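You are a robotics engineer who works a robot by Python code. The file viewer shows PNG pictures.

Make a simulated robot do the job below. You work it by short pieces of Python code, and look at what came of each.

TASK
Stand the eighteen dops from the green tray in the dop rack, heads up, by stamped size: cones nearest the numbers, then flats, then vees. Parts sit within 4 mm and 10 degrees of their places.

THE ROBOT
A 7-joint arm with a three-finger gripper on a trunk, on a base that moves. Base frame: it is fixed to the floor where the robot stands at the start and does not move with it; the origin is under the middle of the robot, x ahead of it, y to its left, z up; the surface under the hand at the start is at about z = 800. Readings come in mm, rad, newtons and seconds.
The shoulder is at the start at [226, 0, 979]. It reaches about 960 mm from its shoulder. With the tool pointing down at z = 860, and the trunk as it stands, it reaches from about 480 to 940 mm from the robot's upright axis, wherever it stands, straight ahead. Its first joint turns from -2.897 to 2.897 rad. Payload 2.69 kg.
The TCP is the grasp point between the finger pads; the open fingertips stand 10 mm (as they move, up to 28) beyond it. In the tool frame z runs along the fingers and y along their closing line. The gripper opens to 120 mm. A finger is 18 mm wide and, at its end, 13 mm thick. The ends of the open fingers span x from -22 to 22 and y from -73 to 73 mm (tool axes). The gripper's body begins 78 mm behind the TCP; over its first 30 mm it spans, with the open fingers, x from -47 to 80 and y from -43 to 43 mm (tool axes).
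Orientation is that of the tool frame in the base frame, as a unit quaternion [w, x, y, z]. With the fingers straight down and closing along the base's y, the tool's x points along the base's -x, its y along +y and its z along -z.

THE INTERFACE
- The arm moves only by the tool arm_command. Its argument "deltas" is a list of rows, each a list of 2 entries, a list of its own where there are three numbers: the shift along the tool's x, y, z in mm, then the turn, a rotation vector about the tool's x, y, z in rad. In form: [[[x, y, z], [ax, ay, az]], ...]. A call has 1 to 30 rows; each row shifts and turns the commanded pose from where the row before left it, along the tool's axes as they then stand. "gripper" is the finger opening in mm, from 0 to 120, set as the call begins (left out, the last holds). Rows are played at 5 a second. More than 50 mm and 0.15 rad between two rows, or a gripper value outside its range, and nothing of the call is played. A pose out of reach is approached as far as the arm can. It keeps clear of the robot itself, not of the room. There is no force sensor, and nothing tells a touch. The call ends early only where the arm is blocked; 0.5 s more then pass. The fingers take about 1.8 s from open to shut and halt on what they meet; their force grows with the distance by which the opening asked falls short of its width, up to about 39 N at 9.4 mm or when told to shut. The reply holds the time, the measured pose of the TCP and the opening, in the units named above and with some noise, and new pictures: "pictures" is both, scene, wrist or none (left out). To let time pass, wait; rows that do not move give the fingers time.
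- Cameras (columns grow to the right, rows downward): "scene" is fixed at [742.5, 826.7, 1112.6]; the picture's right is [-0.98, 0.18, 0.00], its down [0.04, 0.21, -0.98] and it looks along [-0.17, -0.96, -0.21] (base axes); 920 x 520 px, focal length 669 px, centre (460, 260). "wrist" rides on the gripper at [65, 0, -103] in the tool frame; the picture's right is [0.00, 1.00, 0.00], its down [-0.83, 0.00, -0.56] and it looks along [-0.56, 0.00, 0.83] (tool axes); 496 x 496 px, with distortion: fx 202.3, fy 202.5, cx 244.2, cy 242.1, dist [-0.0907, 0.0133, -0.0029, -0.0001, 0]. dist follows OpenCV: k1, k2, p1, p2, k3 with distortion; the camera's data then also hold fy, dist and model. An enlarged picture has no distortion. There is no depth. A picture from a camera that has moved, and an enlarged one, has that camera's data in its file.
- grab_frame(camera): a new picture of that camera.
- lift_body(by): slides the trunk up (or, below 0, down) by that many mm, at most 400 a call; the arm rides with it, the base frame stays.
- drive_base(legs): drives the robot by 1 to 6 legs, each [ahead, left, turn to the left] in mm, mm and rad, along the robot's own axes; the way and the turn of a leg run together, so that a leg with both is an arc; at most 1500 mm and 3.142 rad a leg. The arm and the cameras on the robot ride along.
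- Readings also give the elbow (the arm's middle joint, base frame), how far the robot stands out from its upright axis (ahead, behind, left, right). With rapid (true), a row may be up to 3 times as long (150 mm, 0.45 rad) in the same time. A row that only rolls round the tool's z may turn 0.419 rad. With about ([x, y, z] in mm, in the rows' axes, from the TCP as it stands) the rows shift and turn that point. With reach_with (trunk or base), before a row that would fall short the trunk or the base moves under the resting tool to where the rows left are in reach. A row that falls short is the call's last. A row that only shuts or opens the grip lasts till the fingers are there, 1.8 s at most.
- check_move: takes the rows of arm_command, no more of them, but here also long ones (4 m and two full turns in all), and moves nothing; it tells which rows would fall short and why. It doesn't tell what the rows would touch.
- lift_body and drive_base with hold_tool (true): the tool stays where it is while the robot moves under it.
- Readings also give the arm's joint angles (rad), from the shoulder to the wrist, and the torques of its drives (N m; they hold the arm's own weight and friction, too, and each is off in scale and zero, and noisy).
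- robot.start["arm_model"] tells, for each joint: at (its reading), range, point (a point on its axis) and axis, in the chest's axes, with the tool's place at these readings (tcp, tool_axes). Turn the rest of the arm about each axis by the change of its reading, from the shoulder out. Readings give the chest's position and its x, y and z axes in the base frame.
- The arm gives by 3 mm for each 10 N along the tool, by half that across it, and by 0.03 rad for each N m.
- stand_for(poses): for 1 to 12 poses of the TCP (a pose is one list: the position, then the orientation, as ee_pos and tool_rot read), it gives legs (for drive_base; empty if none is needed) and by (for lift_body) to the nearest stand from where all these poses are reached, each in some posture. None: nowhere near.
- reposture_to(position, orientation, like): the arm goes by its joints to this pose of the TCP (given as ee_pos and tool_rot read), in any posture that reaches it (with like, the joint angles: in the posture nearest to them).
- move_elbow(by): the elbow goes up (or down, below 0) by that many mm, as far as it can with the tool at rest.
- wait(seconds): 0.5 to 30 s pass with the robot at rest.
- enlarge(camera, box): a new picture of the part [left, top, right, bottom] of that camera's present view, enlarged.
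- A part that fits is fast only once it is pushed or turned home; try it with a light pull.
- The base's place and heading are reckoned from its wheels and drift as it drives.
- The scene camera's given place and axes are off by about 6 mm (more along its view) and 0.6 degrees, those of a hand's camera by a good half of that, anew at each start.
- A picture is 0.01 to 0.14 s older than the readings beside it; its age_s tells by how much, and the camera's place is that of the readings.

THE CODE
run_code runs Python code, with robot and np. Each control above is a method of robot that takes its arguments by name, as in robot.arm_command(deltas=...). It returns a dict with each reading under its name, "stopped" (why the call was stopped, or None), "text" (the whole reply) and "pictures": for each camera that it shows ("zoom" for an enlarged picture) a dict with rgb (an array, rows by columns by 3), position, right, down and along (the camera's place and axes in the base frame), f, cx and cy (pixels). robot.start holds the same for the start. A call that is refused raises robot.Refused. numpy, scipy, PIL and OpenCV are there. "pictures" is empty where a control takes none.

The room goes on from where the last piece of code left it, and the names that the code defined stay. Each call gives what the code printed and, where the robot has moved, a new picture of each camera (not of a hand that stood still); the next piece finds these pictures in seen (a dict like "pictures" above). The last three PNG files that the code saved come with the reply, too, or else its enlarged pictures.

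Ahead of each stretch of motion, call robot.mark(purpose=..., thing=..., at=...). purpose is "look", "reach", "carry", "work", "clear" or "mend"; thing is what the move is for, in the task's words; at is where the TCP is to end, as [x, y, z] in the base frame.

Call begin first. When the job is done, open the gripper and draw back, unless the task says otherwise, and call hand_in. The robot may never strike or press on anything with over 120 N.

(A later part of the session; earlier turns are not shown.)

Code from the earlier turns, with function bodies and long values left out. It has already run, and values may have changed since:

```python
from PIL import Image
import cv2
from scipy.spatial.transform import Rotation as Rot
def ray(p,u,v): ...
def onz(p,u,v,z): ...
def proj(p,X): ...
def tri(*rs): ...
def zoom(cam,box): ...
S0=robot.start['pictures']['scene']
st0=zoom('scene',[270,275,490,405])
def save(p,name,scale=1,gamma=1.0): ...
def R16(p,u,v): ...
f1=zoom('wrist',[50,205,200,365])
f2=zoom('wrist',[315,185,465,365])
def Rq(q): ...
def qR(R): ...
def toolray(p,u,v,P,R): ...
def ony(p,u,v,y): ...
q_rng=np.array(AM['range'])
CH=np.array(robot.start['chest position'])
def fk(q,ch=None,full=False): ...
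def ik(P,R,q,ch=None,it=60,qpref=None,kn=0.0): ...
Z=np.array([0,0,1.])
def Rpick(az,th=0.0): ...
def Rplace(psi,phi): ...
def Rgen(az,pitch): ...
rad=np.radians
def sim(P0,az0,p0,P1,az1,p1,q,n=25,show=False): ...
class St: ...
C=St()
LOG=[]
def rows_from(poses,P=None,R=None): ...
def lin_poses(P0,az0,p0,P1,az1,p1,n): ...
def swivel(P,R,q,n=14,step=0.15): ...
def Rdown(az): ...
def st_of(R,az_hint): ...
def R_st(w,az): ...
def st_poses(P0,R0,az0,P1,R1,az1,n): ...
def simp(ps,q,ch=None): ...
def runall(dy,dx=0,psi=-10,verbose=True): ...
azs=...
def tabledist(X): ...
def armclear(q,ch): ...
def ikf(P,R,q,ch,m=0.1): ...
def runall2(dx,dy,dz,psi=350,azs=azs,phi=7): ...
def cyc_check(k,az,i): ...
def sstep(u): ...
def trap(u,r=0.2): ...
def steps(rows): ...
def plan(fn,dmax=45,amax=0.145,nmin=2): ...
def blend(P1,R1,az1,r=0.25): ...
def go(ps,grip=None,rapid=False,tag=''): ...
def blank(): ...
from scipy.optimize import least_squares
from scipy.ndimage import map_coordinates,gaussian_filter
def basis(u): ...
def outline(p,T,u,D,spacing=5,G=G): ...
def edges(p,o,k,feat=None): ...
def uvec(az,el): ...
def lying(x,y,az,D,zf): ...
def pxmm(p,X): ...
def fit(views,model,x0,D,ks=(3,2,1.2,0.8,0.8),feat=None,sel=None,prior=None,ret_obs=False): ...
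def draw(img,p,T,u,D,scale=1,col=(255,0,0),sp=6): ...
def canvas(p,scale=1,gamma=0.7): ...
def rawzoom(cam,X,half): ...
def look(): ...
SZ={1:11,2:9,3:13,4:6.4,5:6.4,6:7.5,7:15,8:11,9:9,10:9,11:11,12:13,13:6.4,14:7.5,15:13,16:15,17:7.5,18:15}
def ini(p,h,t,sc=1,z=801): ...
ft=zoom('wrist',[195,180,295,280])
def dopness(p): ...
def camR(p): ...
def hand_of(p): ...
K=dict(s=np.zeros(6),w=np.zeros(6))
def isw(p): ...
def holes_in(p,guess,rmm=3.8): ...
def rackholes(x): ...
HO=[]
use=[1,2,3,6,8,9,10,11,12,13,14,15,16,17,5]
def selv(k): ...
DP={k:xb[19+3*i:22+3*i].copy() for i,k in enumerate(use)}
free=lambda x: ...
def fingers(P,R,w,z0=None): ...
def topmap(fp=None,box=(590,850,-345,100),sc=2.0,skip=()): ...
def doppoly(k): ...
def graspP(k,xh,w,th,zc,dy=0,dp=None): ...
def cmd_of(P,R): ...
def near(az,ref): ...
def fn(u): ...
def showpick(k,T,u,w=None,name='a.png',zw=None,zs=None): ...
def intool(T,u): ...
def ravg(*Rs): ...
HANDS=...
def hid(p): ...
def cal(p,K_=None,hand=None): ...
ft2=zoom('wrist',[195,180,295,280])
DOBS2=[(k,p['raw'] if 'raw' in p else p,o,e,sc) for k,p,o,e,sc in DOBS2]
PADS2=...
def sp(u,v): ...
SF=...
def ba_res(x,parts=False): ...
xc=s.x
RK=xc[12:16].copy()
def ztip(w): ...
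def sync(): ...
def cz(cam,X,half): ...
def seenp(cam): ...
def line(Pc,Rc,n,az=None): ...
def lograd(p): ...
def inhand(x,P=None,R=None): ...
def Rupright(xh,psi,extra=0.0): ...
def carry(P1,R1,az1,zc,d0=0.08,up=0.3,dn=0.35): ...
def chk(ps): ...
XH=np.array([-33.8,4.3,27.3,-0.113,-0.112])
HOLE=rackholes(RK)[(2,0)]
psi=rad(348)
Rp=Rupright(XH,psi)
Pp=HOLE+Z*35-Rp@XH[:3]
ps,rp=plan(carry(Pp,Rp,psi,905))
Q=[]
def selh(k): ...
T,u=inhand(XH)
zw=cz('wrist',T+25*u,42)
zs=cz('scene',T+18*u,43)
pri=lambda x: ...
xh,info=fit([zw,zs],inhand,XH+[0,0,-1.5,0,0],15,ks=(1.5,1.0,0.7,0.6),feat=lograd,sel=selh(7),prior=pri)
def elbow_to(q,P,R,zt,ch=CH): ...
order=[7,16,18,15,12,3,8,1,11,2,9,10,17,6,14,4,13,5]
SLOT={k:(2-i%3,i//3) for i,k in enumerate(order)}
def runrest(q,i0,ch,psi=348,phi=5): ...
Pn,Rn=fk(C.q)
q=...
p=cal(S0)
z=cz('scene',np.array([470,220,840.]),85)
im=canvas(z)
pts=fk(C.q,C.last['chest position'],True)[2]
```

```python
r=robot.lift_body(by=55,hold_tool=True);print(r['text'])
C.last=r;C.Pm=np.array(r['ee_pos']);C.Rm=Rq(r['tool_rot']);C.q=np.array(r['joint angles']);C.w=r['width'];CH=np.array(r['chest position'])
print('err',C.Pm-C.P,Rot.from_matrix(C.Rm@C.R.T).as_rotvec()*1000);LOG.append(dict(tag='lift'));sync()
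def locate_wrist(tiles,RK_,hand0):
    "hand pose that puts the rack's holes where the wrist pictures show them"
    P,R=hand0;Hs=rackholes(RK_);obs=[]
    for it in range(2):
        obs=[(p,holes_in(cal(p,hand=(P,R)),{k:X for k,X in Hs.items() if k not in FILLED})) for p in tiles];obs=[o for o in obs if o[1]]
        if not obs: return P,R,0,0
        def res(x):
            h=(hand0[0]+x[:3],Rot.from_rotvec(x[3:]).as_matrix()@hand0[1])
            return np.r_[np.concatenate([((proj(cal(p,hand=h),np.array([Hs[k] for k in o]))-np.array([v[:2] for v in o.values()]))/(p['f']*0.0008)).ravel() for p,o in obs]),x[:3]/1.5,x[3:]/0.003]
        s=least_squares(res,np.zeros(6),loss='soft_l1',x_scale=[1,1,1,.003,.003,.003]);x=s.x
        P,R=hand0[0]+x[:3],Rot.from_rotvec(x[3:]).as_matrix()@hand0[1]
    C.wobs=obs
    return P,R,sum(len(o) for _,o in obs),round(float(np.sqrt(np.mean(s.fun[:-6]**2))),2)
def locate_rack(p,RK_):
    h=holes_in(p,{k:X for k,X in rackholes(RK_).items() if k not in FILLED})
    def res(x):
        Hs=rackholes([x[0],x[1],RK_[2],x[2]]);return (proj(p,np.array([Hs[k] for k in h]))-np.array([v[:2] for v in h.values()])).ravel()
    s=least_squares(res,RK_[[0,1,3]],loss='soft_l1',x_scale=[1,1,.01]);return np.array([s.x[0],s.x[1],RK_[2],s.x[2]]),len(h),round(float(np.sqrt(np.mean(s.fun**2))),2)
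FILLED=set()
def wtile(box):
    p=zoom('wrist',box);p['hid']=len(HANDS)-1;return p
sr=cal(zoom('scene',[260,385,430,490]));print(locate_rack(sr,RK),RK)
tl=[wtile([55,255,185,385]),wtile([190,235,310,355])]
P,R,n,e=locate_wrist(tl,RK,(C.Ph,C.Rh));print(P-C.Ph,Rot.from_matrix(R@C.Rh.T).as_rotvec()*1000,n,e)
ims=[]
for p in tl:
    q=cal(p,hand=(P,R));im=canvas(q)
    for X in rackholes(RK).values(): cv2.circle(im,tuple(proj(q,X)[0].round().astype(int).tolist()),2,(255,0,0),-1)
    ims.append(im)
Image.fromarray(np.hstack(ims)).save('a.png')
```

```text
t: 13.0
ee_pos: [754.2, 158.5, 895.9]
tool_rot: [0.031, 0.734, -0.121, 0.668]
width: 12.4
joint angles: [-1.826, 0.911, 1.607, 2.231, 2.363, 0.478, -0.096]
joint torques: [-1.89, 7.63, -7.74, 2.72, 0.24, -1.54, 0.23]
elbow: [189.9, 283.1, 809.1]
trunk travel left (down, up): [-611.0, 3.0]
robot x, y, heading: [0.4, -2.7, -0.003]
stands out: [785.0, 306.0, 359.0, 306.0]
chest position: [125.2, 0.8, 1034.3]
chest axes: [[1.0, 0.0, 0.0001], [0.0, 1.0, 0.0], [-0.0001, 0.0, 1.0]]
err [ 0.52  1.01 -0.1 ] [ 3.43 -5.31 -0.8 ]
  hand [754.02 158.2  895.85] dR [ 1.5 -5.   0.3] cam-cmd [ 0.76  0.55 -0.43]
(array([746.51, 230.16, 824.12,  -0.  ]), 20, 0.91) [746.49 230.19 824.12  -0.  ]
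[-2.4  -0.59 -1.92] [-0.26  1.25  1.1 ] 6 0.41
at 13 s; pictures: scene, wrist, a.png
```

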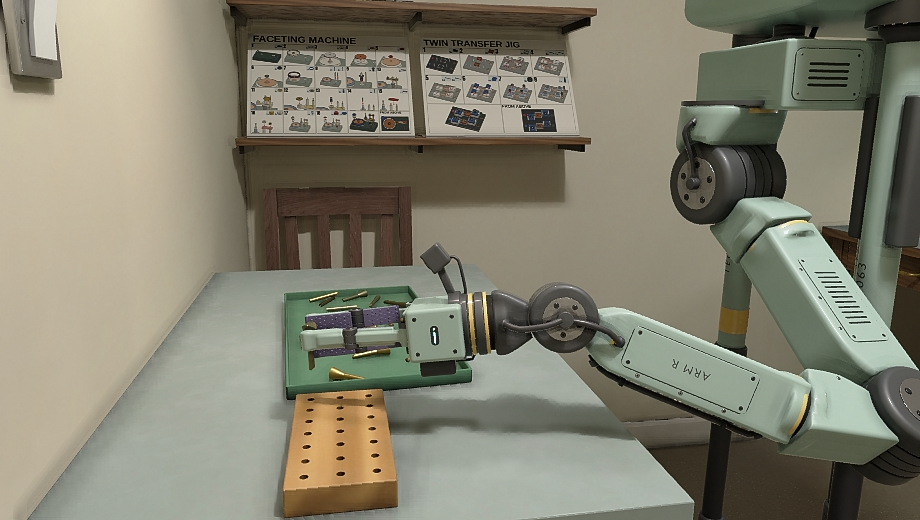

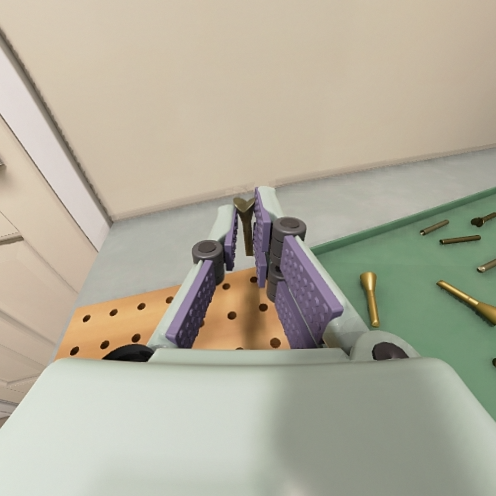

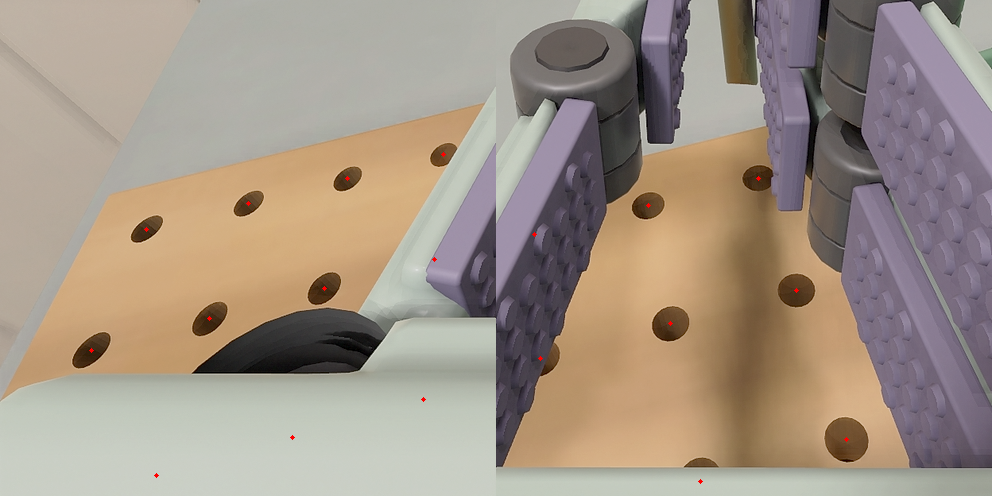

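```python
def holes_in(p,guess,rmm=3.72,kmm=2.5):
    if 'lr' not in p: p['lr']=np.log(gaussian_filter(p['rgb'].astype(float)[...,0],0.7)+5)
    F=p['lr'];H,W=F.shape;out={};th=np.linspace(0,2*np.pi,40,endpoint=False);ring=np.stack([np.cos(th),np.sin(th),0*th],1)
    for key,X in guess.items():
        if (X-p['position'])@p['along']<30: continue
        c=proj(p,X)[0]
        if not(8<c[0]<W-8 and 8<c[1]<H-8): continue
        uv=proj(p,X+ring*rmm);t=np.roll(uv,-1,0)-np.roll(uv,1,0);n=np.stack([t[:,1],-t[:,0]],1);n/=np.linalg.norm(n,axis=1)[:,None];n*=np.sign(((uv-c)*n).sum(1))[:,None]
        sc=pxmm(p,X);m=int(kmm*sc);st=max(1,m//8);g=np.arange(-m,m+1,st);offs=np.stack(np.meshgrid(g,g),-1).reshape(-1,2)
        def samp(Q): return map_coordinates(F,[Q[...,1],Q[...,0]],order=1,mode='nearest')
        Q=uv[None]+offs[:,None];d=np.clip(samp(Q+n*2.5)-samp(Q-n*2.5),-0.5,0.5).mean(1);o=offs[d.argmax()].astype(float)
        for k in (4,2.5):
            tt=np.arange(-k-1,k+1.01,0.25);v=samp((uv+o)[:,None]+n[:,None]*tt[None,:,None]);gr=v[:,8:]-v[:,:-8];t2=tt[4:-4]
            ve=np.exp(v);ge=ve[:,8:]-ve[:,:-8];gm=ge.max(1);w=np.clip(ge-0.6*gm[:,None],0,None);dd=(w*t2).sum(1)/(w.sum(1)+1e-9);ok=gr.max(1)>0.2
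            if ok.sum()<20:break
            for _ in range(3):
                A=np.c_[n,np.ones(40)];sol=np.linalg.lstsq(A[ok],dd[ok],rcond=None)[0];e=np.abs(dd-A@sol);ok=ok&(e<max(0.7,2.5*np.median(e[ok])))
            o=o+sol[:2]
        else:
            ins=p['rgb'][int(round(c[1]+o[1]))%H,int(round(c[0]+o[0]))%W].astype(float)
            if ok.sum()>=26 and np.median(e[ok])<0.45 and abs(sol[2])<1.5 and ins[0]>ins[2]*1.15: out[key]=np.r_[c+o,sol[2]]
    return out
print(locate_rack(sr,RK))
P,R,n,e=locate_wrist(tl,RK,(C.Ph,C.Rh));print(P-C.Ph,Rot.from_matrix(R@C.Rh.T).as_rotvec()*1000,n,e)
fs3=zoom('scene',[290,300,400,390]);ft3=wtile([200,180,290,270]);H3=len(HANDS)-1;wobs3=C.wobs
save(fs3['rgb'][:,100:760],'a.png',1.8,0.8);save(ft3,'b.png',1.5,0.9)
```

```text
(array([746.55, 230.12, 824.12,  -0.  ]), 21, 0.14)
[-2.52 -0.52 -1.85] [-0.8   0.98  0.84] 12 0.08
at 13 s; pictures: a.png, b.png
```

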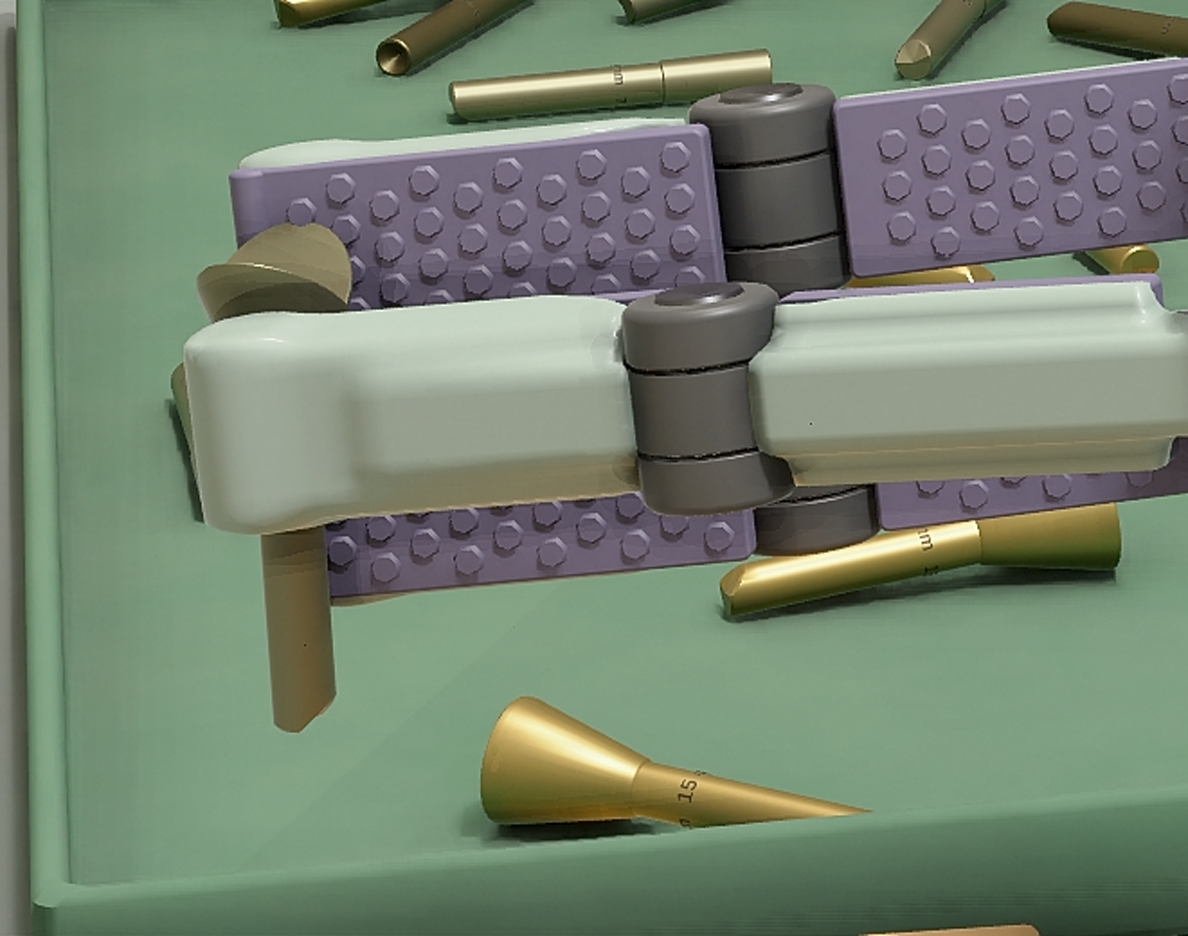

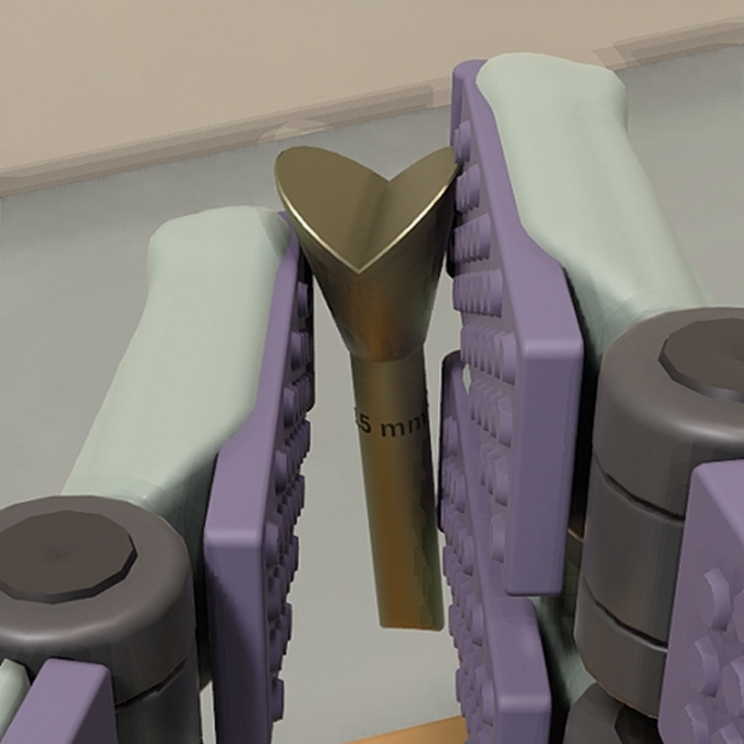

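```python
def sp3(u,v): return np.array([(u+.5)/1.8-.5+100,(v+.5)/1.8-.5])
HIDX=[0,1,2,H3];NH=4;nb=24+6*NH
HB=[dict(P=np.array([441.3,-231.9,1024.6]),R=HANDS[0]['R']),dict(P=np.array([707.1,-203.5,866.0]),R=HANDS[1]['R']),dict(P=(LOG[1]['Pm']*2+LOG[1]['P'])/3,R=HANDS[2]['R']),HANDS[H3]]
HO3=[(p,holes_in(cal(p),rackholes(RK))) for p,_ in HO]+list(wobs3);print([len(h) for _,h in HO3])
PADS3=PADS2+[(ft3,12.4,[((22,1),(454,66)),((4,1),(447,268)),((-4,1),(443,357)),((-22,1),(441,528)),((-9,-1),(314,425))],1.5)]
SF3=SF+[(fs3,3,12.4,[('kB',sp3(761,94)),('kS2',sp3(700,294)),('tB',sp3(231,172))])]
def ba_res(x,parts=False):
    K_=dict(s=x[0:6],w=x[6:12]);hh=x[24:nb].reshape(NH,6);rk=x[12:16];zf=x[16];zt={120:x[17],21.6:x[18],17.7:x[19],12.4:x[23]};r={}
    hp=[(HB[i]['P']+hh[i][:3],Rot.from_rotvec(hh[i][3:]).as_matrix()@HB[i]['R']) for i in range(NH)];cache={}
    def cc(p):
        if id(p) not in cache: cache[id(p)]=cal(p,K_,hp[HIDX.index(hid(p))] if isw(p) else None)
        return cache[id(p)]
    r['prior']=np.r_[x[0:3]/np.array([5,5,8]),x[3:6]/0.009,x[6:9]/2.5,x[9:12]/0.005,(x[17]-10)/1.5,(hh/np.array([.6,.6,.6,.002,.002,.002])).ravel(),(x[18]-x[19]-0.3)/0.3,(x[19]-x[23]-0.5)/0.3]
    Hs=rackholes(rk);r['holes']=np.concatenate([((proj(cc(p),np.array([Hs[k] for k in h]))-np.array([v[:2] for v in h.values()]))/(p['f']*0.0006)).ravel() for p,h in HO3 if h])
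    rr=[]
    for p,w,pts,sc in PADS3:
        P,R=hp[HIDX.index(hid(p))];X=np.array([P+R@np.array([a[0],a[1]*w/2,zt[w]]) for a,_ in pts]);uv=(np.array([b for _,b in pts])+.5)/sc-.5
        rr.append(((proj(cc(p),X)-uv)/(p['f']*0.003)).ravel())
    r['pads']=np.concatenate(rr);rr=[]
    for p,i,w,pts in SF3:
        P,R=hp[i];F=dict(kA=[-13-x[20],w/2+x[21],zt[w]-x[22]],kS=[-x[20],-w/2-x[21],zt[w]-x[22]],kB=[13+x[20],w/2+x[21],zt[w]-x[22]],kS2=[x[20],-w/2-x[21],zt[w]-x[22]],tS=[-9,-w/2,zt[w]],tA=[-22,w/2,zt[w]],tB=[22,w/2,zt[w]])
        rr.append(((proj(cc(p),np.array([P+R@np.array(F[n]) for n,_ in pts]))-np.array([b for _,b in pts]))/1.5).ravel())
    r['sf']=np.concatenate(rr);rr=[]
    for k,p,o,e,sc in DOBS2:
        i=nb+3*use.index(k);T,u=lying(*x[i:i+3],SZ[k],zf)
        rr.append(((proj(cc(p),T+np.outer(o[:,0],u)+o[:,1:4])-e)*o[:,6:8]).sum(1)/sc/0.3*np.sqrt(6/len(o)))
    r['dops']=np.concatenate(rr)
    return r if parts else np.concatenate(list(r.values()))
for _,p,*_ in DOBS2:
    if isw(p) and 'hid' not in p: p['hid']=int(np.argmin([np.linalg.norm(HANDS[i]['cam']-p['position']) for i in range(3)]))
for p in [f1,f2,ft,ft2]+[p for p,_ in HO]:
    if isw(p) and 'hid' not in p: p['hid']=int(np.argmin([np.linalg.norm(HANDS[i]['cam']-p['position']) for i in range(3)]))
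x0=np.r_[xc[:23],27,np.zeros(6*NH),xc[41:]]
s=least_squares(ba_res,x0,x_scale='jac',loss='soft_l1');xd=s.x
CV=np.linalg.pinv(s.jac.T@s.jac);cov=np.sqrt(np.diag(CV))
np.set_printoptions(precision=3)
print('scene',xd[:3],np.degrees(xd[3:6]),cov[:3]);print('wrist',xd[6:9],np.degrees(xd[9:12]),cov[6:9],np.degrees(cov[9:12]));print('rack',xd[12:16],cov[12:16],'zf,tips,knuckle',xd[16:24],cov[16:24])
print(xd[24:nb].reshape(NH,6)*[1,1,1,1000,1000,1000]);print('floor+tip',xd[16]+xd[19])
print({k:(round(float(np.sqrt(np.mean(v**2))),2),len(v)) for k,v in ba_res(xd,True).items()});print(ba_res(xd,True)['sf'])
np.set_printoptions(precision=2);blank()
```

```text
[21, 11, 6, 7, 5]
scene [ 1.212 -6.553  0.394] [ 0.115  0.109 -0.292] [1.527 0.837 1.151]
wrist [-1.26  -0.866  0.085] [-0.332  0.054 -0.092] [0.214 0.42  0.559] [0.08  0.074 0.082]
rack [746.984 230.712 826.025  -0.001] [0.685 0.52  0.577 0.002] zf,tips,knuckle [804.321   7.848  25.892  25.699  10.332  13.367  50.385  25.334] [0.588 0.685 0.688 0.671 0.248 0.254 0.316 0.697]
[[ 0.023  0.362  0.053  0.443  0.382 -0.101]
 [ 0.758 -0.336 -0.064  0.292 -0.764 -0.545]
 [-0.341  0.311  0.094  0.095 -0.391 -0.18 ]
 [-0.186 -0.319 -0.142 -0.959  1.702  1.025]]
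floor+tip 830.0204447265753
{'prior': (0.54, 39), 'holes': (0.11, 100), 'pads': (0.89, 46), 'sf': (1.15, 18), 'dops': (0.21, 6230)}
[-0.709 -0.848  0.441  0.164  0.023 -0.017 -0.061  0.917 -0.399 -0.585 -2.951 -1.023  0.762 -0.607 -0.502  1.017  2.875  0.863]
at 13 s; pictures: z.png
```

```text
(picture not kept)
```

```python
K['s']=xd[:6].copy();K['w']=xd[6:12].copy();RK=xd[12:16].copy();ZF=xd[16]
sh=np.mean([xd[nb+3*i:nb+3*i+2]-DP[k][:2] for i,k in enumerate(use)],0)
for k in (4,18): DP[k][:2]+=sh
for i,k in enumerate(use): DP[k]=xd[nb+3*i:nb+3*i+3].copy()
DP.pop(7)
cst=cal(st0);TRAY=np.array([onz(cst,*uv,ZF+12) for uv in [(92,440),(815,375),(572,45),(85,75)]])
def ztip(w): return 25.9+0.8*(np.sqrt(57.5**2-((w-36)/2)**2)-np.sqrt(57.5**2-9.15**2))
VEE=(2,4,7,8,15,17)
def visible(p,X,P,R,w,m=0.6):
    o=R.T@(p['position']-P);Xt=(X-P)@R;zt=ztip(w);vis=np.ones(len(X),bool);d=o-Xt
    B=[(4-m,22+m,w/2-0.3,w/2+13+m,-25,zt+m),(-22-m,-4+m,w/2-0.3,w/2+13+m,-25,zt+m),(-9-m,9+m,-w/2-13-m,-w/2+0.3,-25,zt+m),(-24,24,w/2+4,w/2+23,-80,zt-42),(-11,11,-w/2-23,-w/2-4,-80,zt-42)]
    for b in B:
        lo=np.array(b[0::2]);hi=np.array(b[1::2]);t1=(lo-Xt)/d;t2=(hi-Xt)/d
        vis&=~(np.maximum(np.minimum(t1,t2).max(1),0)<np.minimum(np.maximum(t1,t2).min(1),1))
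    return vis
def selg(k,model,xref,P,R,w,inrack=False):
    T,u=model(xref)[:2]
    def f(p,o):
        X=T+np.outer(o[:,0],u)+o[:,1:4];ok=visible(p,X,P,R,w)
        if k in VEE: ok&=o[:,0]<50-SZ[k]/2
        if inrack: ok&=X[:,2]>RK[2]+0.8
        if inrack and isw(p): ok&=o[:,0]>3.5
        return ok
    return f
def measure(k,xh0,slot,show=True,ks=(1.6,1.0,0.7,0.5),sig=(1.5,0.04)):
    global RK
    sr=cal(zoom('scene',[260,385,430,490]));rk,n,e=locate_rack(sr,RK)
    if n>=3: RK=rk
    tl=[wtile([50,215,200,365]),wtile([185,225,315,355])]
    P,R,nw,ew=locate_wrist(tl,RK,(C.Ph,C.Rh));C.Pv,C.Rv=P,R
    md=lambda x:inhand(x,P,R);T,u=md(xh0);Hh=rackholes(RK)[slot]
    zw=cal(cz('wrist',np.array([T+42*u,T,Hh if T[2]-Hh[2]<20 else T]),44),hand=(P,R));zs=cz('scene',T+16*u,44)
    pri=lambda x:0.25*np.array([(x[0]-xh0[0])/sig[0],(x[4]-xh0[4])/sig[1],(x[3]-xh0[3])/sig[1]])
    xh=xh0.copy()
    for kk in (ks[:2],ks[2:]): xh,info=fit([zw,zs],md,xh,SZ[k],ks=kk,feat=lograd,sel=selg(k,md,xh,P,R,C.w,True),prior=pri)
    T,u=md(xh);C.T,C.u,C.H=T,u,Hh
    print('  rack',RK[:2],'%.4f'%RK[3],n,e,'| hand-vis',P-C.Ph,nw,ew,'| xh',xh.round(3).tolist(),info)
    print('  tail-hole',T-Hh,'lean deg',np.degrees(u[:2]))
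    if show:
        ims=[];th=np.linspace(0,2*np.pi,24,endpoint=False);ring=np.stack([np.cos(th),np.sin(th),0*th],1)
        for p in (zw,zs):
            im=canvas(p,gamma=0.85);draw(im,p,T,u,SZ[k],col=(255,0,0),sp=10)
            for q in proj(p,Hh+ring*3.72): cv2.circle(im,tuple(q.round().astype(int).tolist()),1,(0,255,255),-1)
            ims.append(im[:,88:408] if im.shape[1]<500 else im[12:508,280:660])
        Image.fromarray(np.hstack(ims)).save('a.png')
    return xh
XH=measure(7,np.array([-33.8,4.0,24.3,-0.1,-0.1]),(2,0))
```

```text
rack [746.99 230.71] -0.0010 21 0.11 | hand-vis [-0.24 -0.33 -0.21] 12 0.14 | xh [-33.712, 3.539, 24.696, -0.092, -0.087] (145, 0.08)
  tail-hole [-2.57  1.18 33.28] lean deg [ 0.85 -1.49]
at 13 s; pictures: a.png
```

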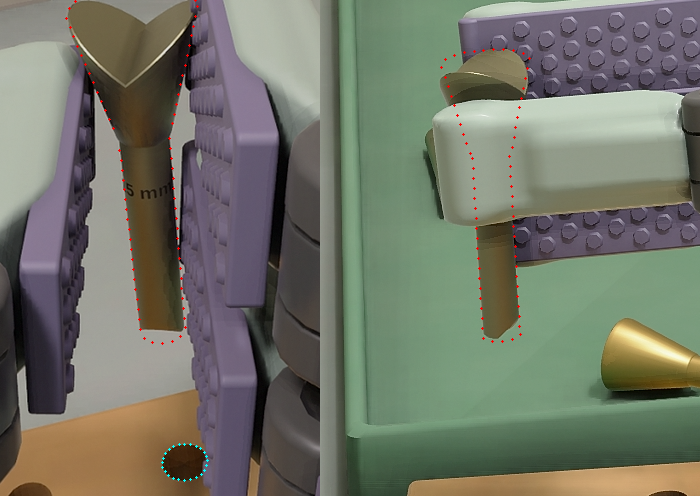

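```python
def toward(dz,lean=None,n=3,off=(0,0),gain=1.0,tag='',front=True):
    "move so that the tail is dz over the hole; sideways part done early"
    dR=np.eye(3)
    if lean is not None:
        ut=np.array([np.tan(rad(lean[0])),np.tan(rad(lean[1])),1]);ut/=np.linalg.norm(ut);dR=Rot.from_rotvec(np.cross(C.u,ut)).as_matrix()
    d=C.H+np.array([off[0],off[1],dz])-C.T;d[:2]*=gain
    arm=C.Pv-C.T;P0_,R0_=C.P.copy(),C.R.copy();rv=Rot.from_matrix(dR).as_rotvec();ps=[]
    for u in np.linspace(0,1,n+1)[1:]:
        sl=float(sstep(min(1,u*n/max(1,n-1)))) if front else u;sz=float(trap(u,0.35));Rs=Rot.from_rotvec(rv*sl).as_matrix()
        ps.append((P0_+np.r_[d[:2]*sl,d[2]*sz]+Rs@arm-arm,Rs@R0_))
    go(ps,tag=tag);sync()
toward(3.5,lean=(1.0,0),n=5,tag='near7')
XH=measure(7,XH,(2,0),ks=(1.2,0.8,0.6,0.5),sig=(0.5,0.02))
```

```text
near7 rows 5 t 14.4 stop None cmd [756.34 157.25 866.16] err [-1.04  1.15 -0.26] rot(mrad) [ 1. -4.  0.] w 12.4 elbow [182.5, 275.6, 799.2] chest z 1031.3
  q [-1.85  0.88  1.67  2.19  2.36  0.42 -0.06] tq [-0.57, 8.1, -7.77, 3.21, -0.02, -1.56, 0.25]
  hand [755.51 158.06 865.89] dR [-0.3 -3.   0.4] cam-cmd [ 0.52  0.56 -2.27]
  rack [746.99 230.71] -0.0011 21 0.11 | hand-vis [ 0.64  0.2  -0.07] 11 0.35 | xh [-34.074, 3.616, 24.692, -0.093, -0.085] (147, 0.1)
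  tail-hole [-0.38  0.49  3.15] lean deg [1.2  0.18]
at 14 s; pictures: scene, wrist, a.png
```

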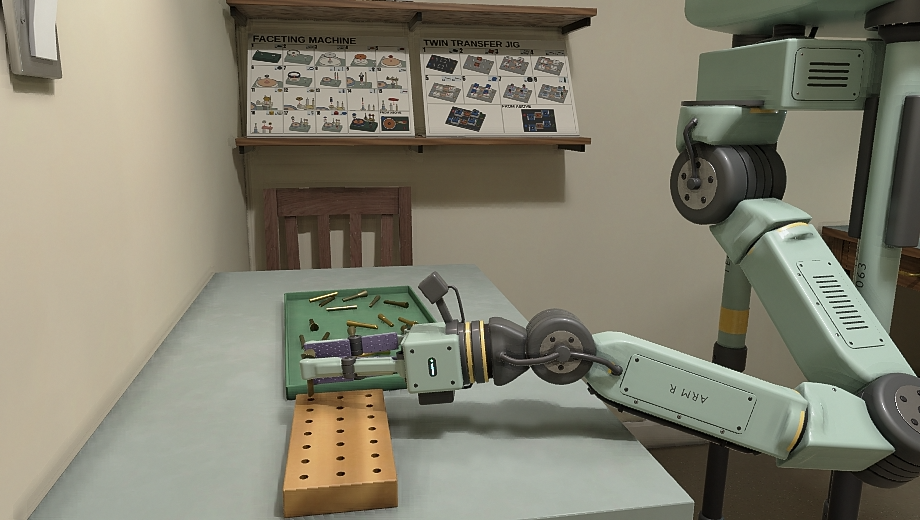

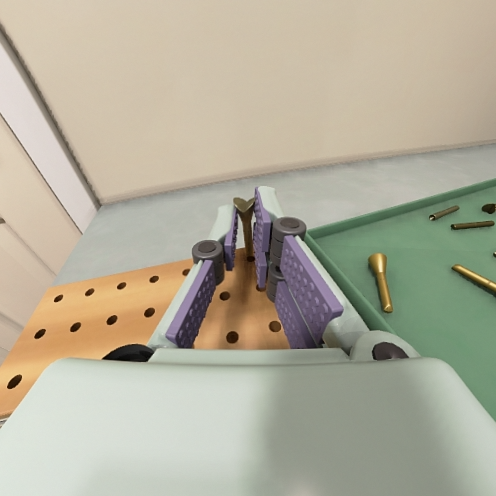

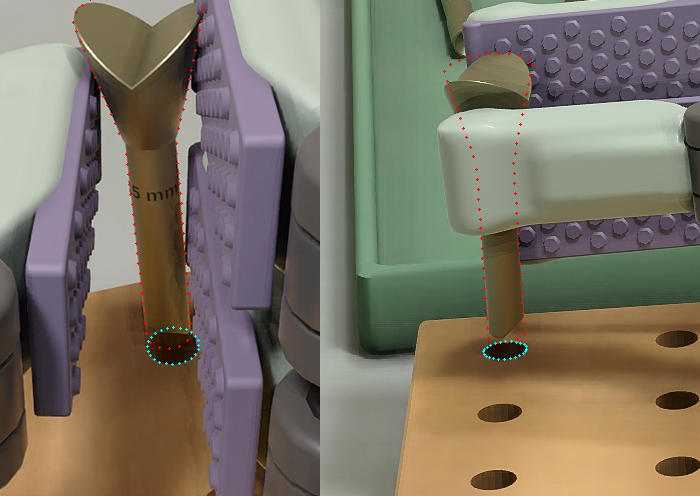

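```python
def insert(depth,tag='',off=(0,0),gain=1.0):
    d=C.H+np.array([off[0],off[1],-depth])-C.T;d[:2]*=gain;h=C.T[2]-C.H[2];P0_=C.P.copy()
    zs=[-min(1.0,h*0.3),-(h+0.3),-(h+0.3+(depth-0.3)*0.55),d[2]]
    go([(P0_+np.r_[d[:2],z],C.R.copy()) for z in zs],tag=tag);sync()
insert(9,tag='in7')
XH2=measure(7,XH,(2,0),ks=(1.2,0.8,0.6,0.5),sig=(0.5,0.02))
```

```text
in7 rows 4 t 15.6 stop None cmd [756.72 156.76 854.01] err [-1.12 -0.26  3.89] rot(mrad) [ -3. -14.   0.] w 11.2 elbow [183.0, 271.8, 796.9] chest z 1031.4
  q [-1.86  0.87  1.7   2.18  2.36  0.39 -0.04] tq [-2.05, 8.08, -6.0, 1.14, 0.04, -0.01, 0.31]
  hand [755.83 156.51 856.85] dR [ -5.3 -14.9  -0.5] cam-cmd [ 0.78 -1.54  2.49]
  rack [747.   230.71] -0.0010 21 0.12 | hand-vis [ 0.57 -0.38  0.76] 11 0.23 | xh [-34.012, 3.176, 25.115, -0.092, -0.075] (105, 0.1)
  tail-hole [ 0.76 -1.49 -4.75] lean deg [1.13 0.25]
at 16 s; pictures: scene, wrist, a.png
```

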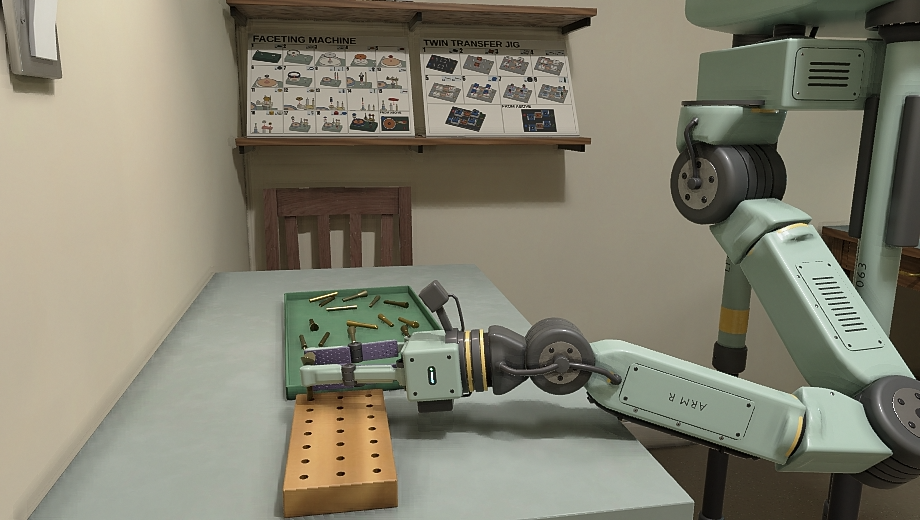

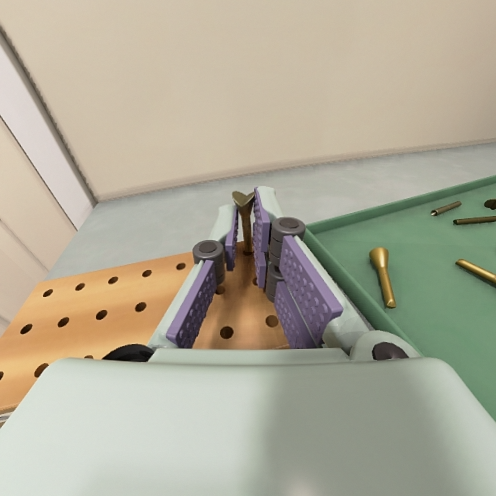

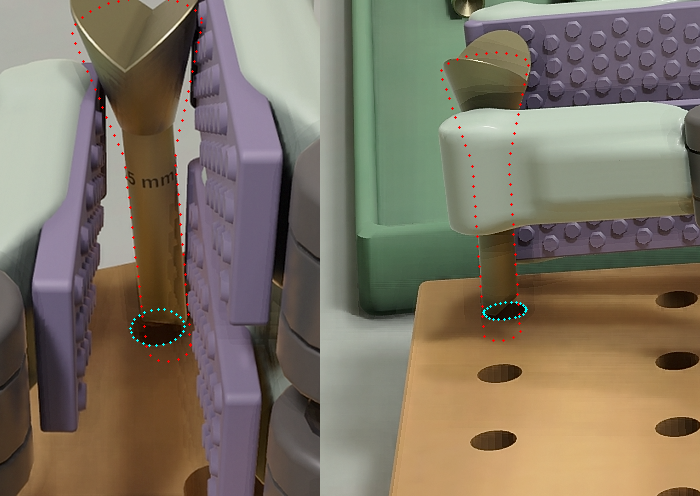

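```python
robot.mark(purpose='mend',thing='15 mm vee dop',at=(C.P+Z*5.5).tolist())
go(line(C.P+np.array([-0.3,0.5,5.5]),C.R,3),tag='up7');sync()
XH=np.array([-29.5,3.3,24.7,-0.09,-0.08])
XH=measure(7,XH,(2,0),sig=(1.5,0.03));print('  vis-cmd',C.Pv-C.P)
def pause(t=0.5):
    r=robot.wait(seconds=t);C.last=r;C.Pm=np.array(r['ee_pos']);C.Rm=Rq(r['tool_rot']);C.q=np.array(r['joint angles']);C.w=r['width']
    print('wait t',r['t'],'err',C.Pm-C.P,'w',C.w,'chest',r['chest position'][2]);LOG.append(dict(tag='wait',P=C.P.copy(),R=C.R.copy(),Pm=C.Pm,Rm=C.Rm,q=C.q,w=C.w,t=r['t']));sync()
for i in range(2):
    pause(0.6);XH=measure(7,XH,(2,0),ks=(1.0,0.8,0.6,0.5),sig=(0.5,0.02));print('  vis-cmd',C.Pv-C.P)
```

```text
up7 rows 3 t 16.4 stop None cmd [756.42 157.26 859.51] err [-0.02  0.64 -0.41] rot(mrad) [-1.  4.  1.] w 10.6 elbow [184.1, 272.1, 798.5] chest z 1031.2
  q [-1.85  0.88  1.68  2.19  2.35  0.42 -0.05] tq [-1.14, 7.6, -7.81, 3.67, 0.1, -1.55, 0.2]
  hand [756.36 157.69 859.13] dR [-2.5  4.8 -0.1] cam-cmd [ 0.51  0.14 -1.84]
  rack [746.99 230.72] -0.0011 21 0.12 | hand-vis [ 0.26 -0.04  0.04] 12 0.36 | xh [-29.5, 2.546, 25.15, -0.087, -0.091] (123, 0.07)
  tail-hole [0.87 0.25 0.9 ] lean deg [1.28 0.01]
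  vis-cmd [ 0.19  0.39 -0.34]
wait t 17.0 err [-0.02  0.44 -0.21] w 10.6 chest 1031.2
  hand [756.36 157.54 859.28] dR [-2.8  3.6 -1.5] cam-cmd [ 0.59 -0.09 -1.75]
  rack [746.99 230.72] -0.0011 21 0.12 | hand-vis [ 0.33 -0.14 -0.02] 11 0.1 | xh [-29.461, 2.58, 25.076, -0.089, -0.096] (126, 0.07)
  tail-hole [ 0.89 -0.    1.06] lean deg [0.96 0.12]
  vis-cmd [ 0.26  0.14 -0.25]
wait t 17.6 err [-0.02  0.44 -0.21] w 10.6 chest 1031.3
  hand [756.36 157.54 859.28] dR [-2.8  3.6 -1.5] cam-cmd [ 0.59  0.02 -1.75]
  rack [746.99 230.72] -0.0010 21 0.11 | hand-vis [ 0.33 -0.13 -0.02] 11 0.11 | xh [-29.438, 2.569, 25.079, -0.088, -0.096] (125, 0.07)
  tail-hole [0.9  0.02 1.08] lean deg [0.94 0.11]
  vis-cmd [ 0.26  0.15 -0.25]
at 18 s; pictures: scene, wrist, a.png
```

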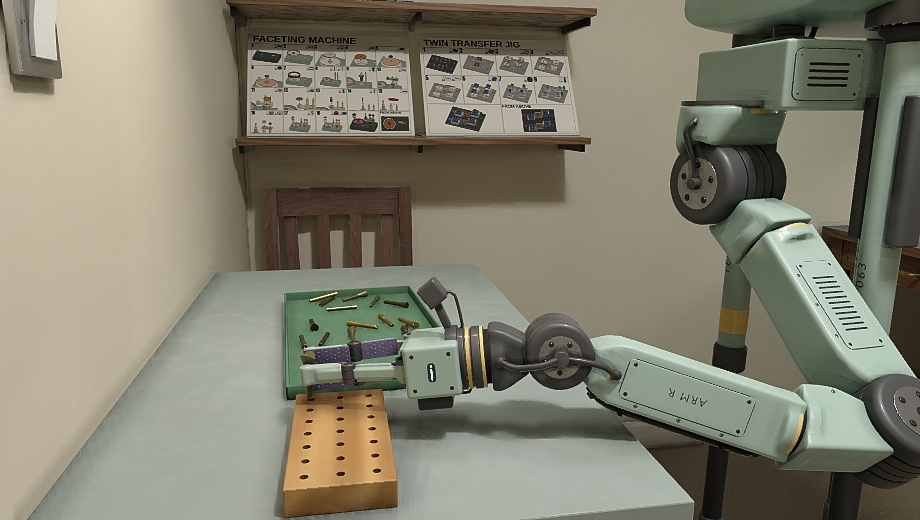

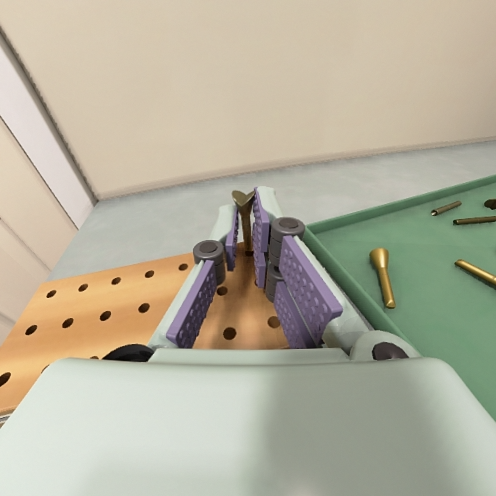

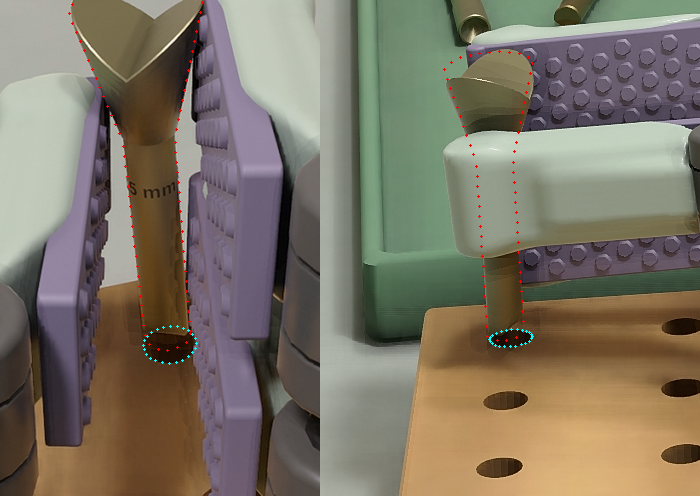

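```python
P0_=C.P.copy();d=np.array([-1.05,-0.1,0])
go([(P0_+d*0.7-Z*0.1,C.R),(P0_+d-Z*0.3,C.R),(P0_+d-Z*1.0,C.R),(P0_+d-Z*1.8,C.R),(P0_+d-Z*2.7,C.R)],tag='ease7');sync()
XH2=measure(7,XH,(2,0),ks=(1.0,0.8,0.6,0.5),sig=(0.3,0.02));print('  vis-cmd',C.Pv-C.P)
```

```text
ease7 rows 5 t 18.8 stop None cmd [755.37 157.16 856.81] err [-0.97  0.14 -0.31] rot(mrad) [ 1.  4. -1.] w 10.6 elbow [179.3, 271.1, 797.1] chest z 1031.3
  q [-1.86  0.88  1.7   2.19  2.35  0.41 -0.04] tq [-1.77, 7.24, -7.78, 3.7, 0.06, -1.55, 0.25]
  hand [754.59 157.21 856.5 ] dR [-1.2  4.  -1.6] cam-cmd [-0.65 -1.03 -1.63]
  rack [746.99 230.72] -0.0010 21 0.11 | hand-vis [ 0.43  0.58 -0.17] 10 0.09 | xh [-29.477, 2.589, 25.137, -0.089, -0.098] (123, 0.09)
  tail-hole [-0.72  0.4  -1.9 ] lean deg [0.85 0.14]
  vis-cmd [-0.35  0.64 -0.47]
at 19 s; pictures: scene, wrist, a.png
```

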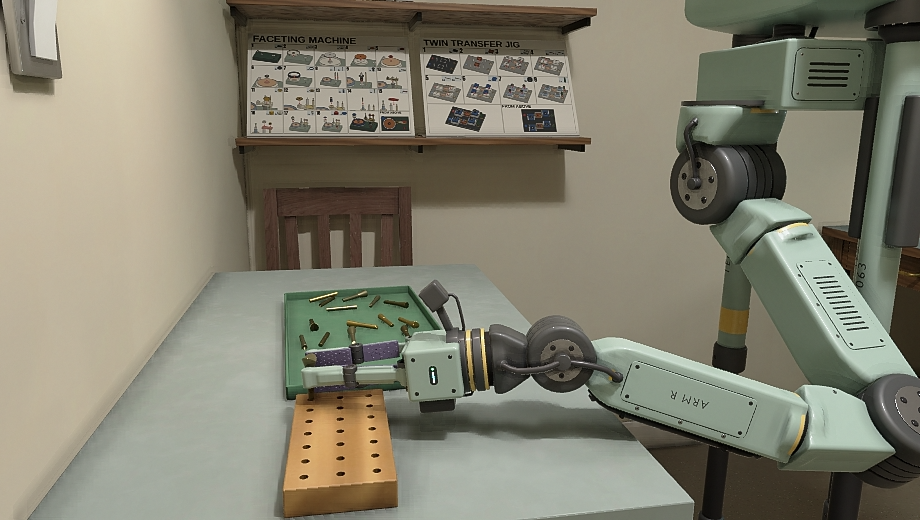

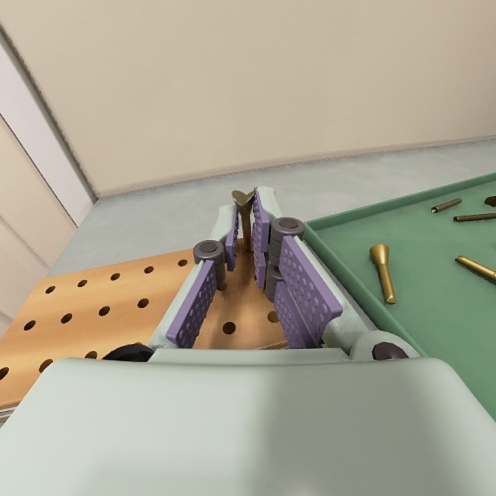

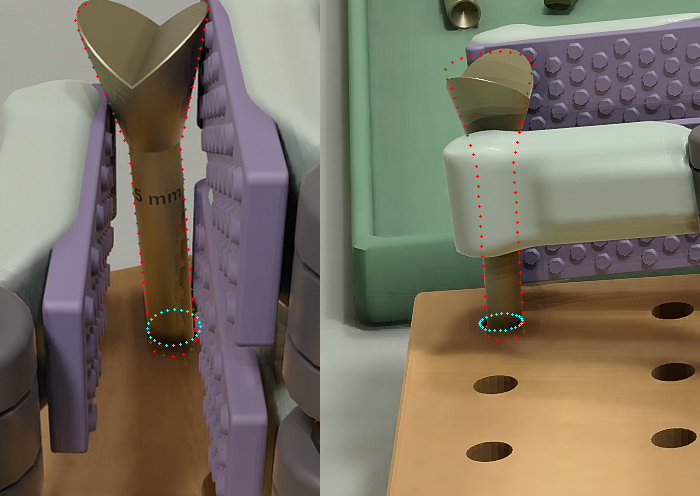

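```python
robot.mark(purpose='carry',thing='15 mm vee dop',at=(C.P-Z*3.7).tolist())
P0_=C.P.copy();d=np.array([0.35,-0.2,0])
go([(P0_+d*0.7-Z*1.5,C.R),(P0_+d-Z*2.9,C.R),(P0_+d-Z*3.7,C.R)],tag='in7b');sync()
if C.last['joint torques'][5]<-1.1:
    robot.mark(purpose='clear',thing='15 mm vee dop',at=C.P.tolist())
    go([(C.P.copy(),C.R.copy())],grip=19,tag='open7');sync()
def view(X,name='a.png',hw=44,hs=44):
    zw=cz('wrist',np.array([X,X+Z*25]),hw);zs=cz('scene',X+Z*14,hs)
    Image.fromarray(np.hstack([canvas(zw,gamma=0.85)[:,88:408],canvas(zs,gamma=0.85)[12:508,280:660]])).save(name)
view(C.H)
```

```text
in7b rows 3 t 19.5 stop None cmd [755.72 156.96 853.11] err [ 0.78  0.34 -0.51] rot(mrad) [-1.  4. -2.] w 10.6 elbow [181.6, 271.4, 797.8] chest z 1031.2
  q [-1.86  0.87  1.7   2.18  2.35  0.4  -0.04] tq [-1.87, 7.29, -7.82, 3.17, 0.05, -1.59, 0.25]
  hand [756.26 157.16 852.65] dR [-2.4  3.4 -1.2] cam-cmd [ 0.73  0.81 -0.89]
open7 rows 1 t 20.1 stop None cmd [755.72 156.96 853.11] err [ 0.78  0.34 -0.61] rot(mrad) [-1.  3. -2.] w 19.3 elbow [181.6, 271.4, 797.8] chest z 1031.3
  q [-1.86  0.87  1.7   2.18  2.35  0.4  -0.04] tq [-1.02, 7.56, -8.08, 3.44, 0.08, -1.46, 0.19]
  hand [756.26 157.16 852.58] dR [-2.6  2.9 -1.1] cam-cmd [ 0.69  0.91 -1.03]
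at 20 s; pictures: scene, wrist, a.png
```

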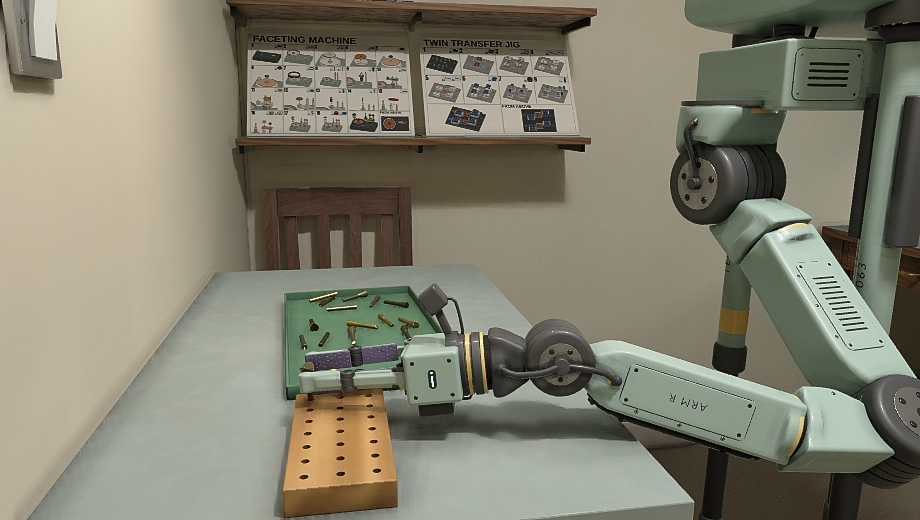

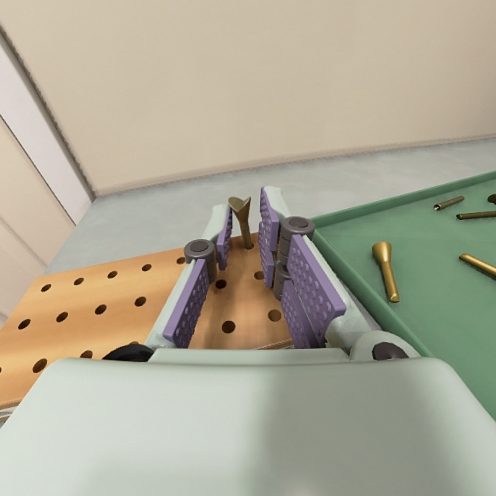

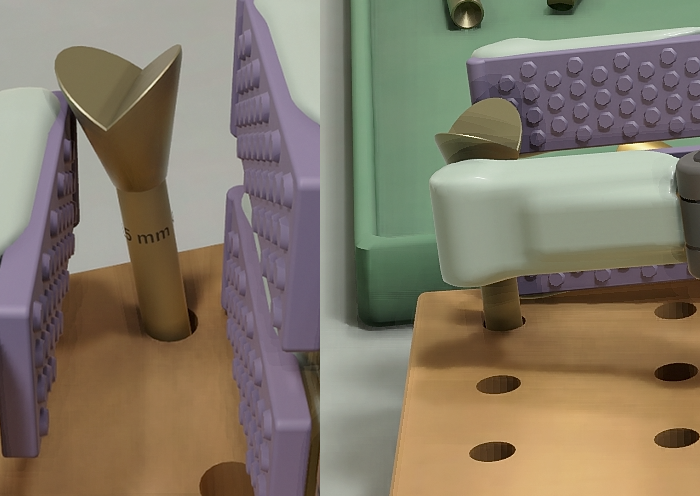

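```python
def standing(x): 
    u=np.array([x[3],x[4],1]);u/=np.linalg.norm(u);return x[:3],u
tl=[wtile([50,215,200,365]),wtile([185,225,315,355])];FILLED.add((2,0))
P,R,nw,ew=locate_wrist(tl,RK,(C.Ph,C.Rh))
zw=cal(cz('wrist',np.array([C.H,C.H+Z*35]),44),hand=(P,R));zs=cz('scene',C.H+Z*14,44)
x=np.r_[C.H-Z*13+[-0.5,-0.5,0],0.04,0.06]
for kk in ((2,1.5),(1,0.7,0.5)): x,info=fit([zw,zs],standing,x,15,ks=kk,feat=lograd,sel=selg(7,standing,x,P,R,C.w,True))
print(x[:3]-C.H,np.degrees(x[3:]),info)
ims=[]
for p in (zw,zs):
    im=canvas(p,gamma=0.85);draw(im,p,*standing(x),15,sp=10);ims.append(im[:,88:408] if im.shape[1]<500 else im[12:508,280:660])
Image.fromarray(np.hstack(ims)).save('a.png')
```

```text
[-0.3  -0.06 -9.21] [2.21 3.87] (90, 0.08)
at 20 s; pictures: a.png
```

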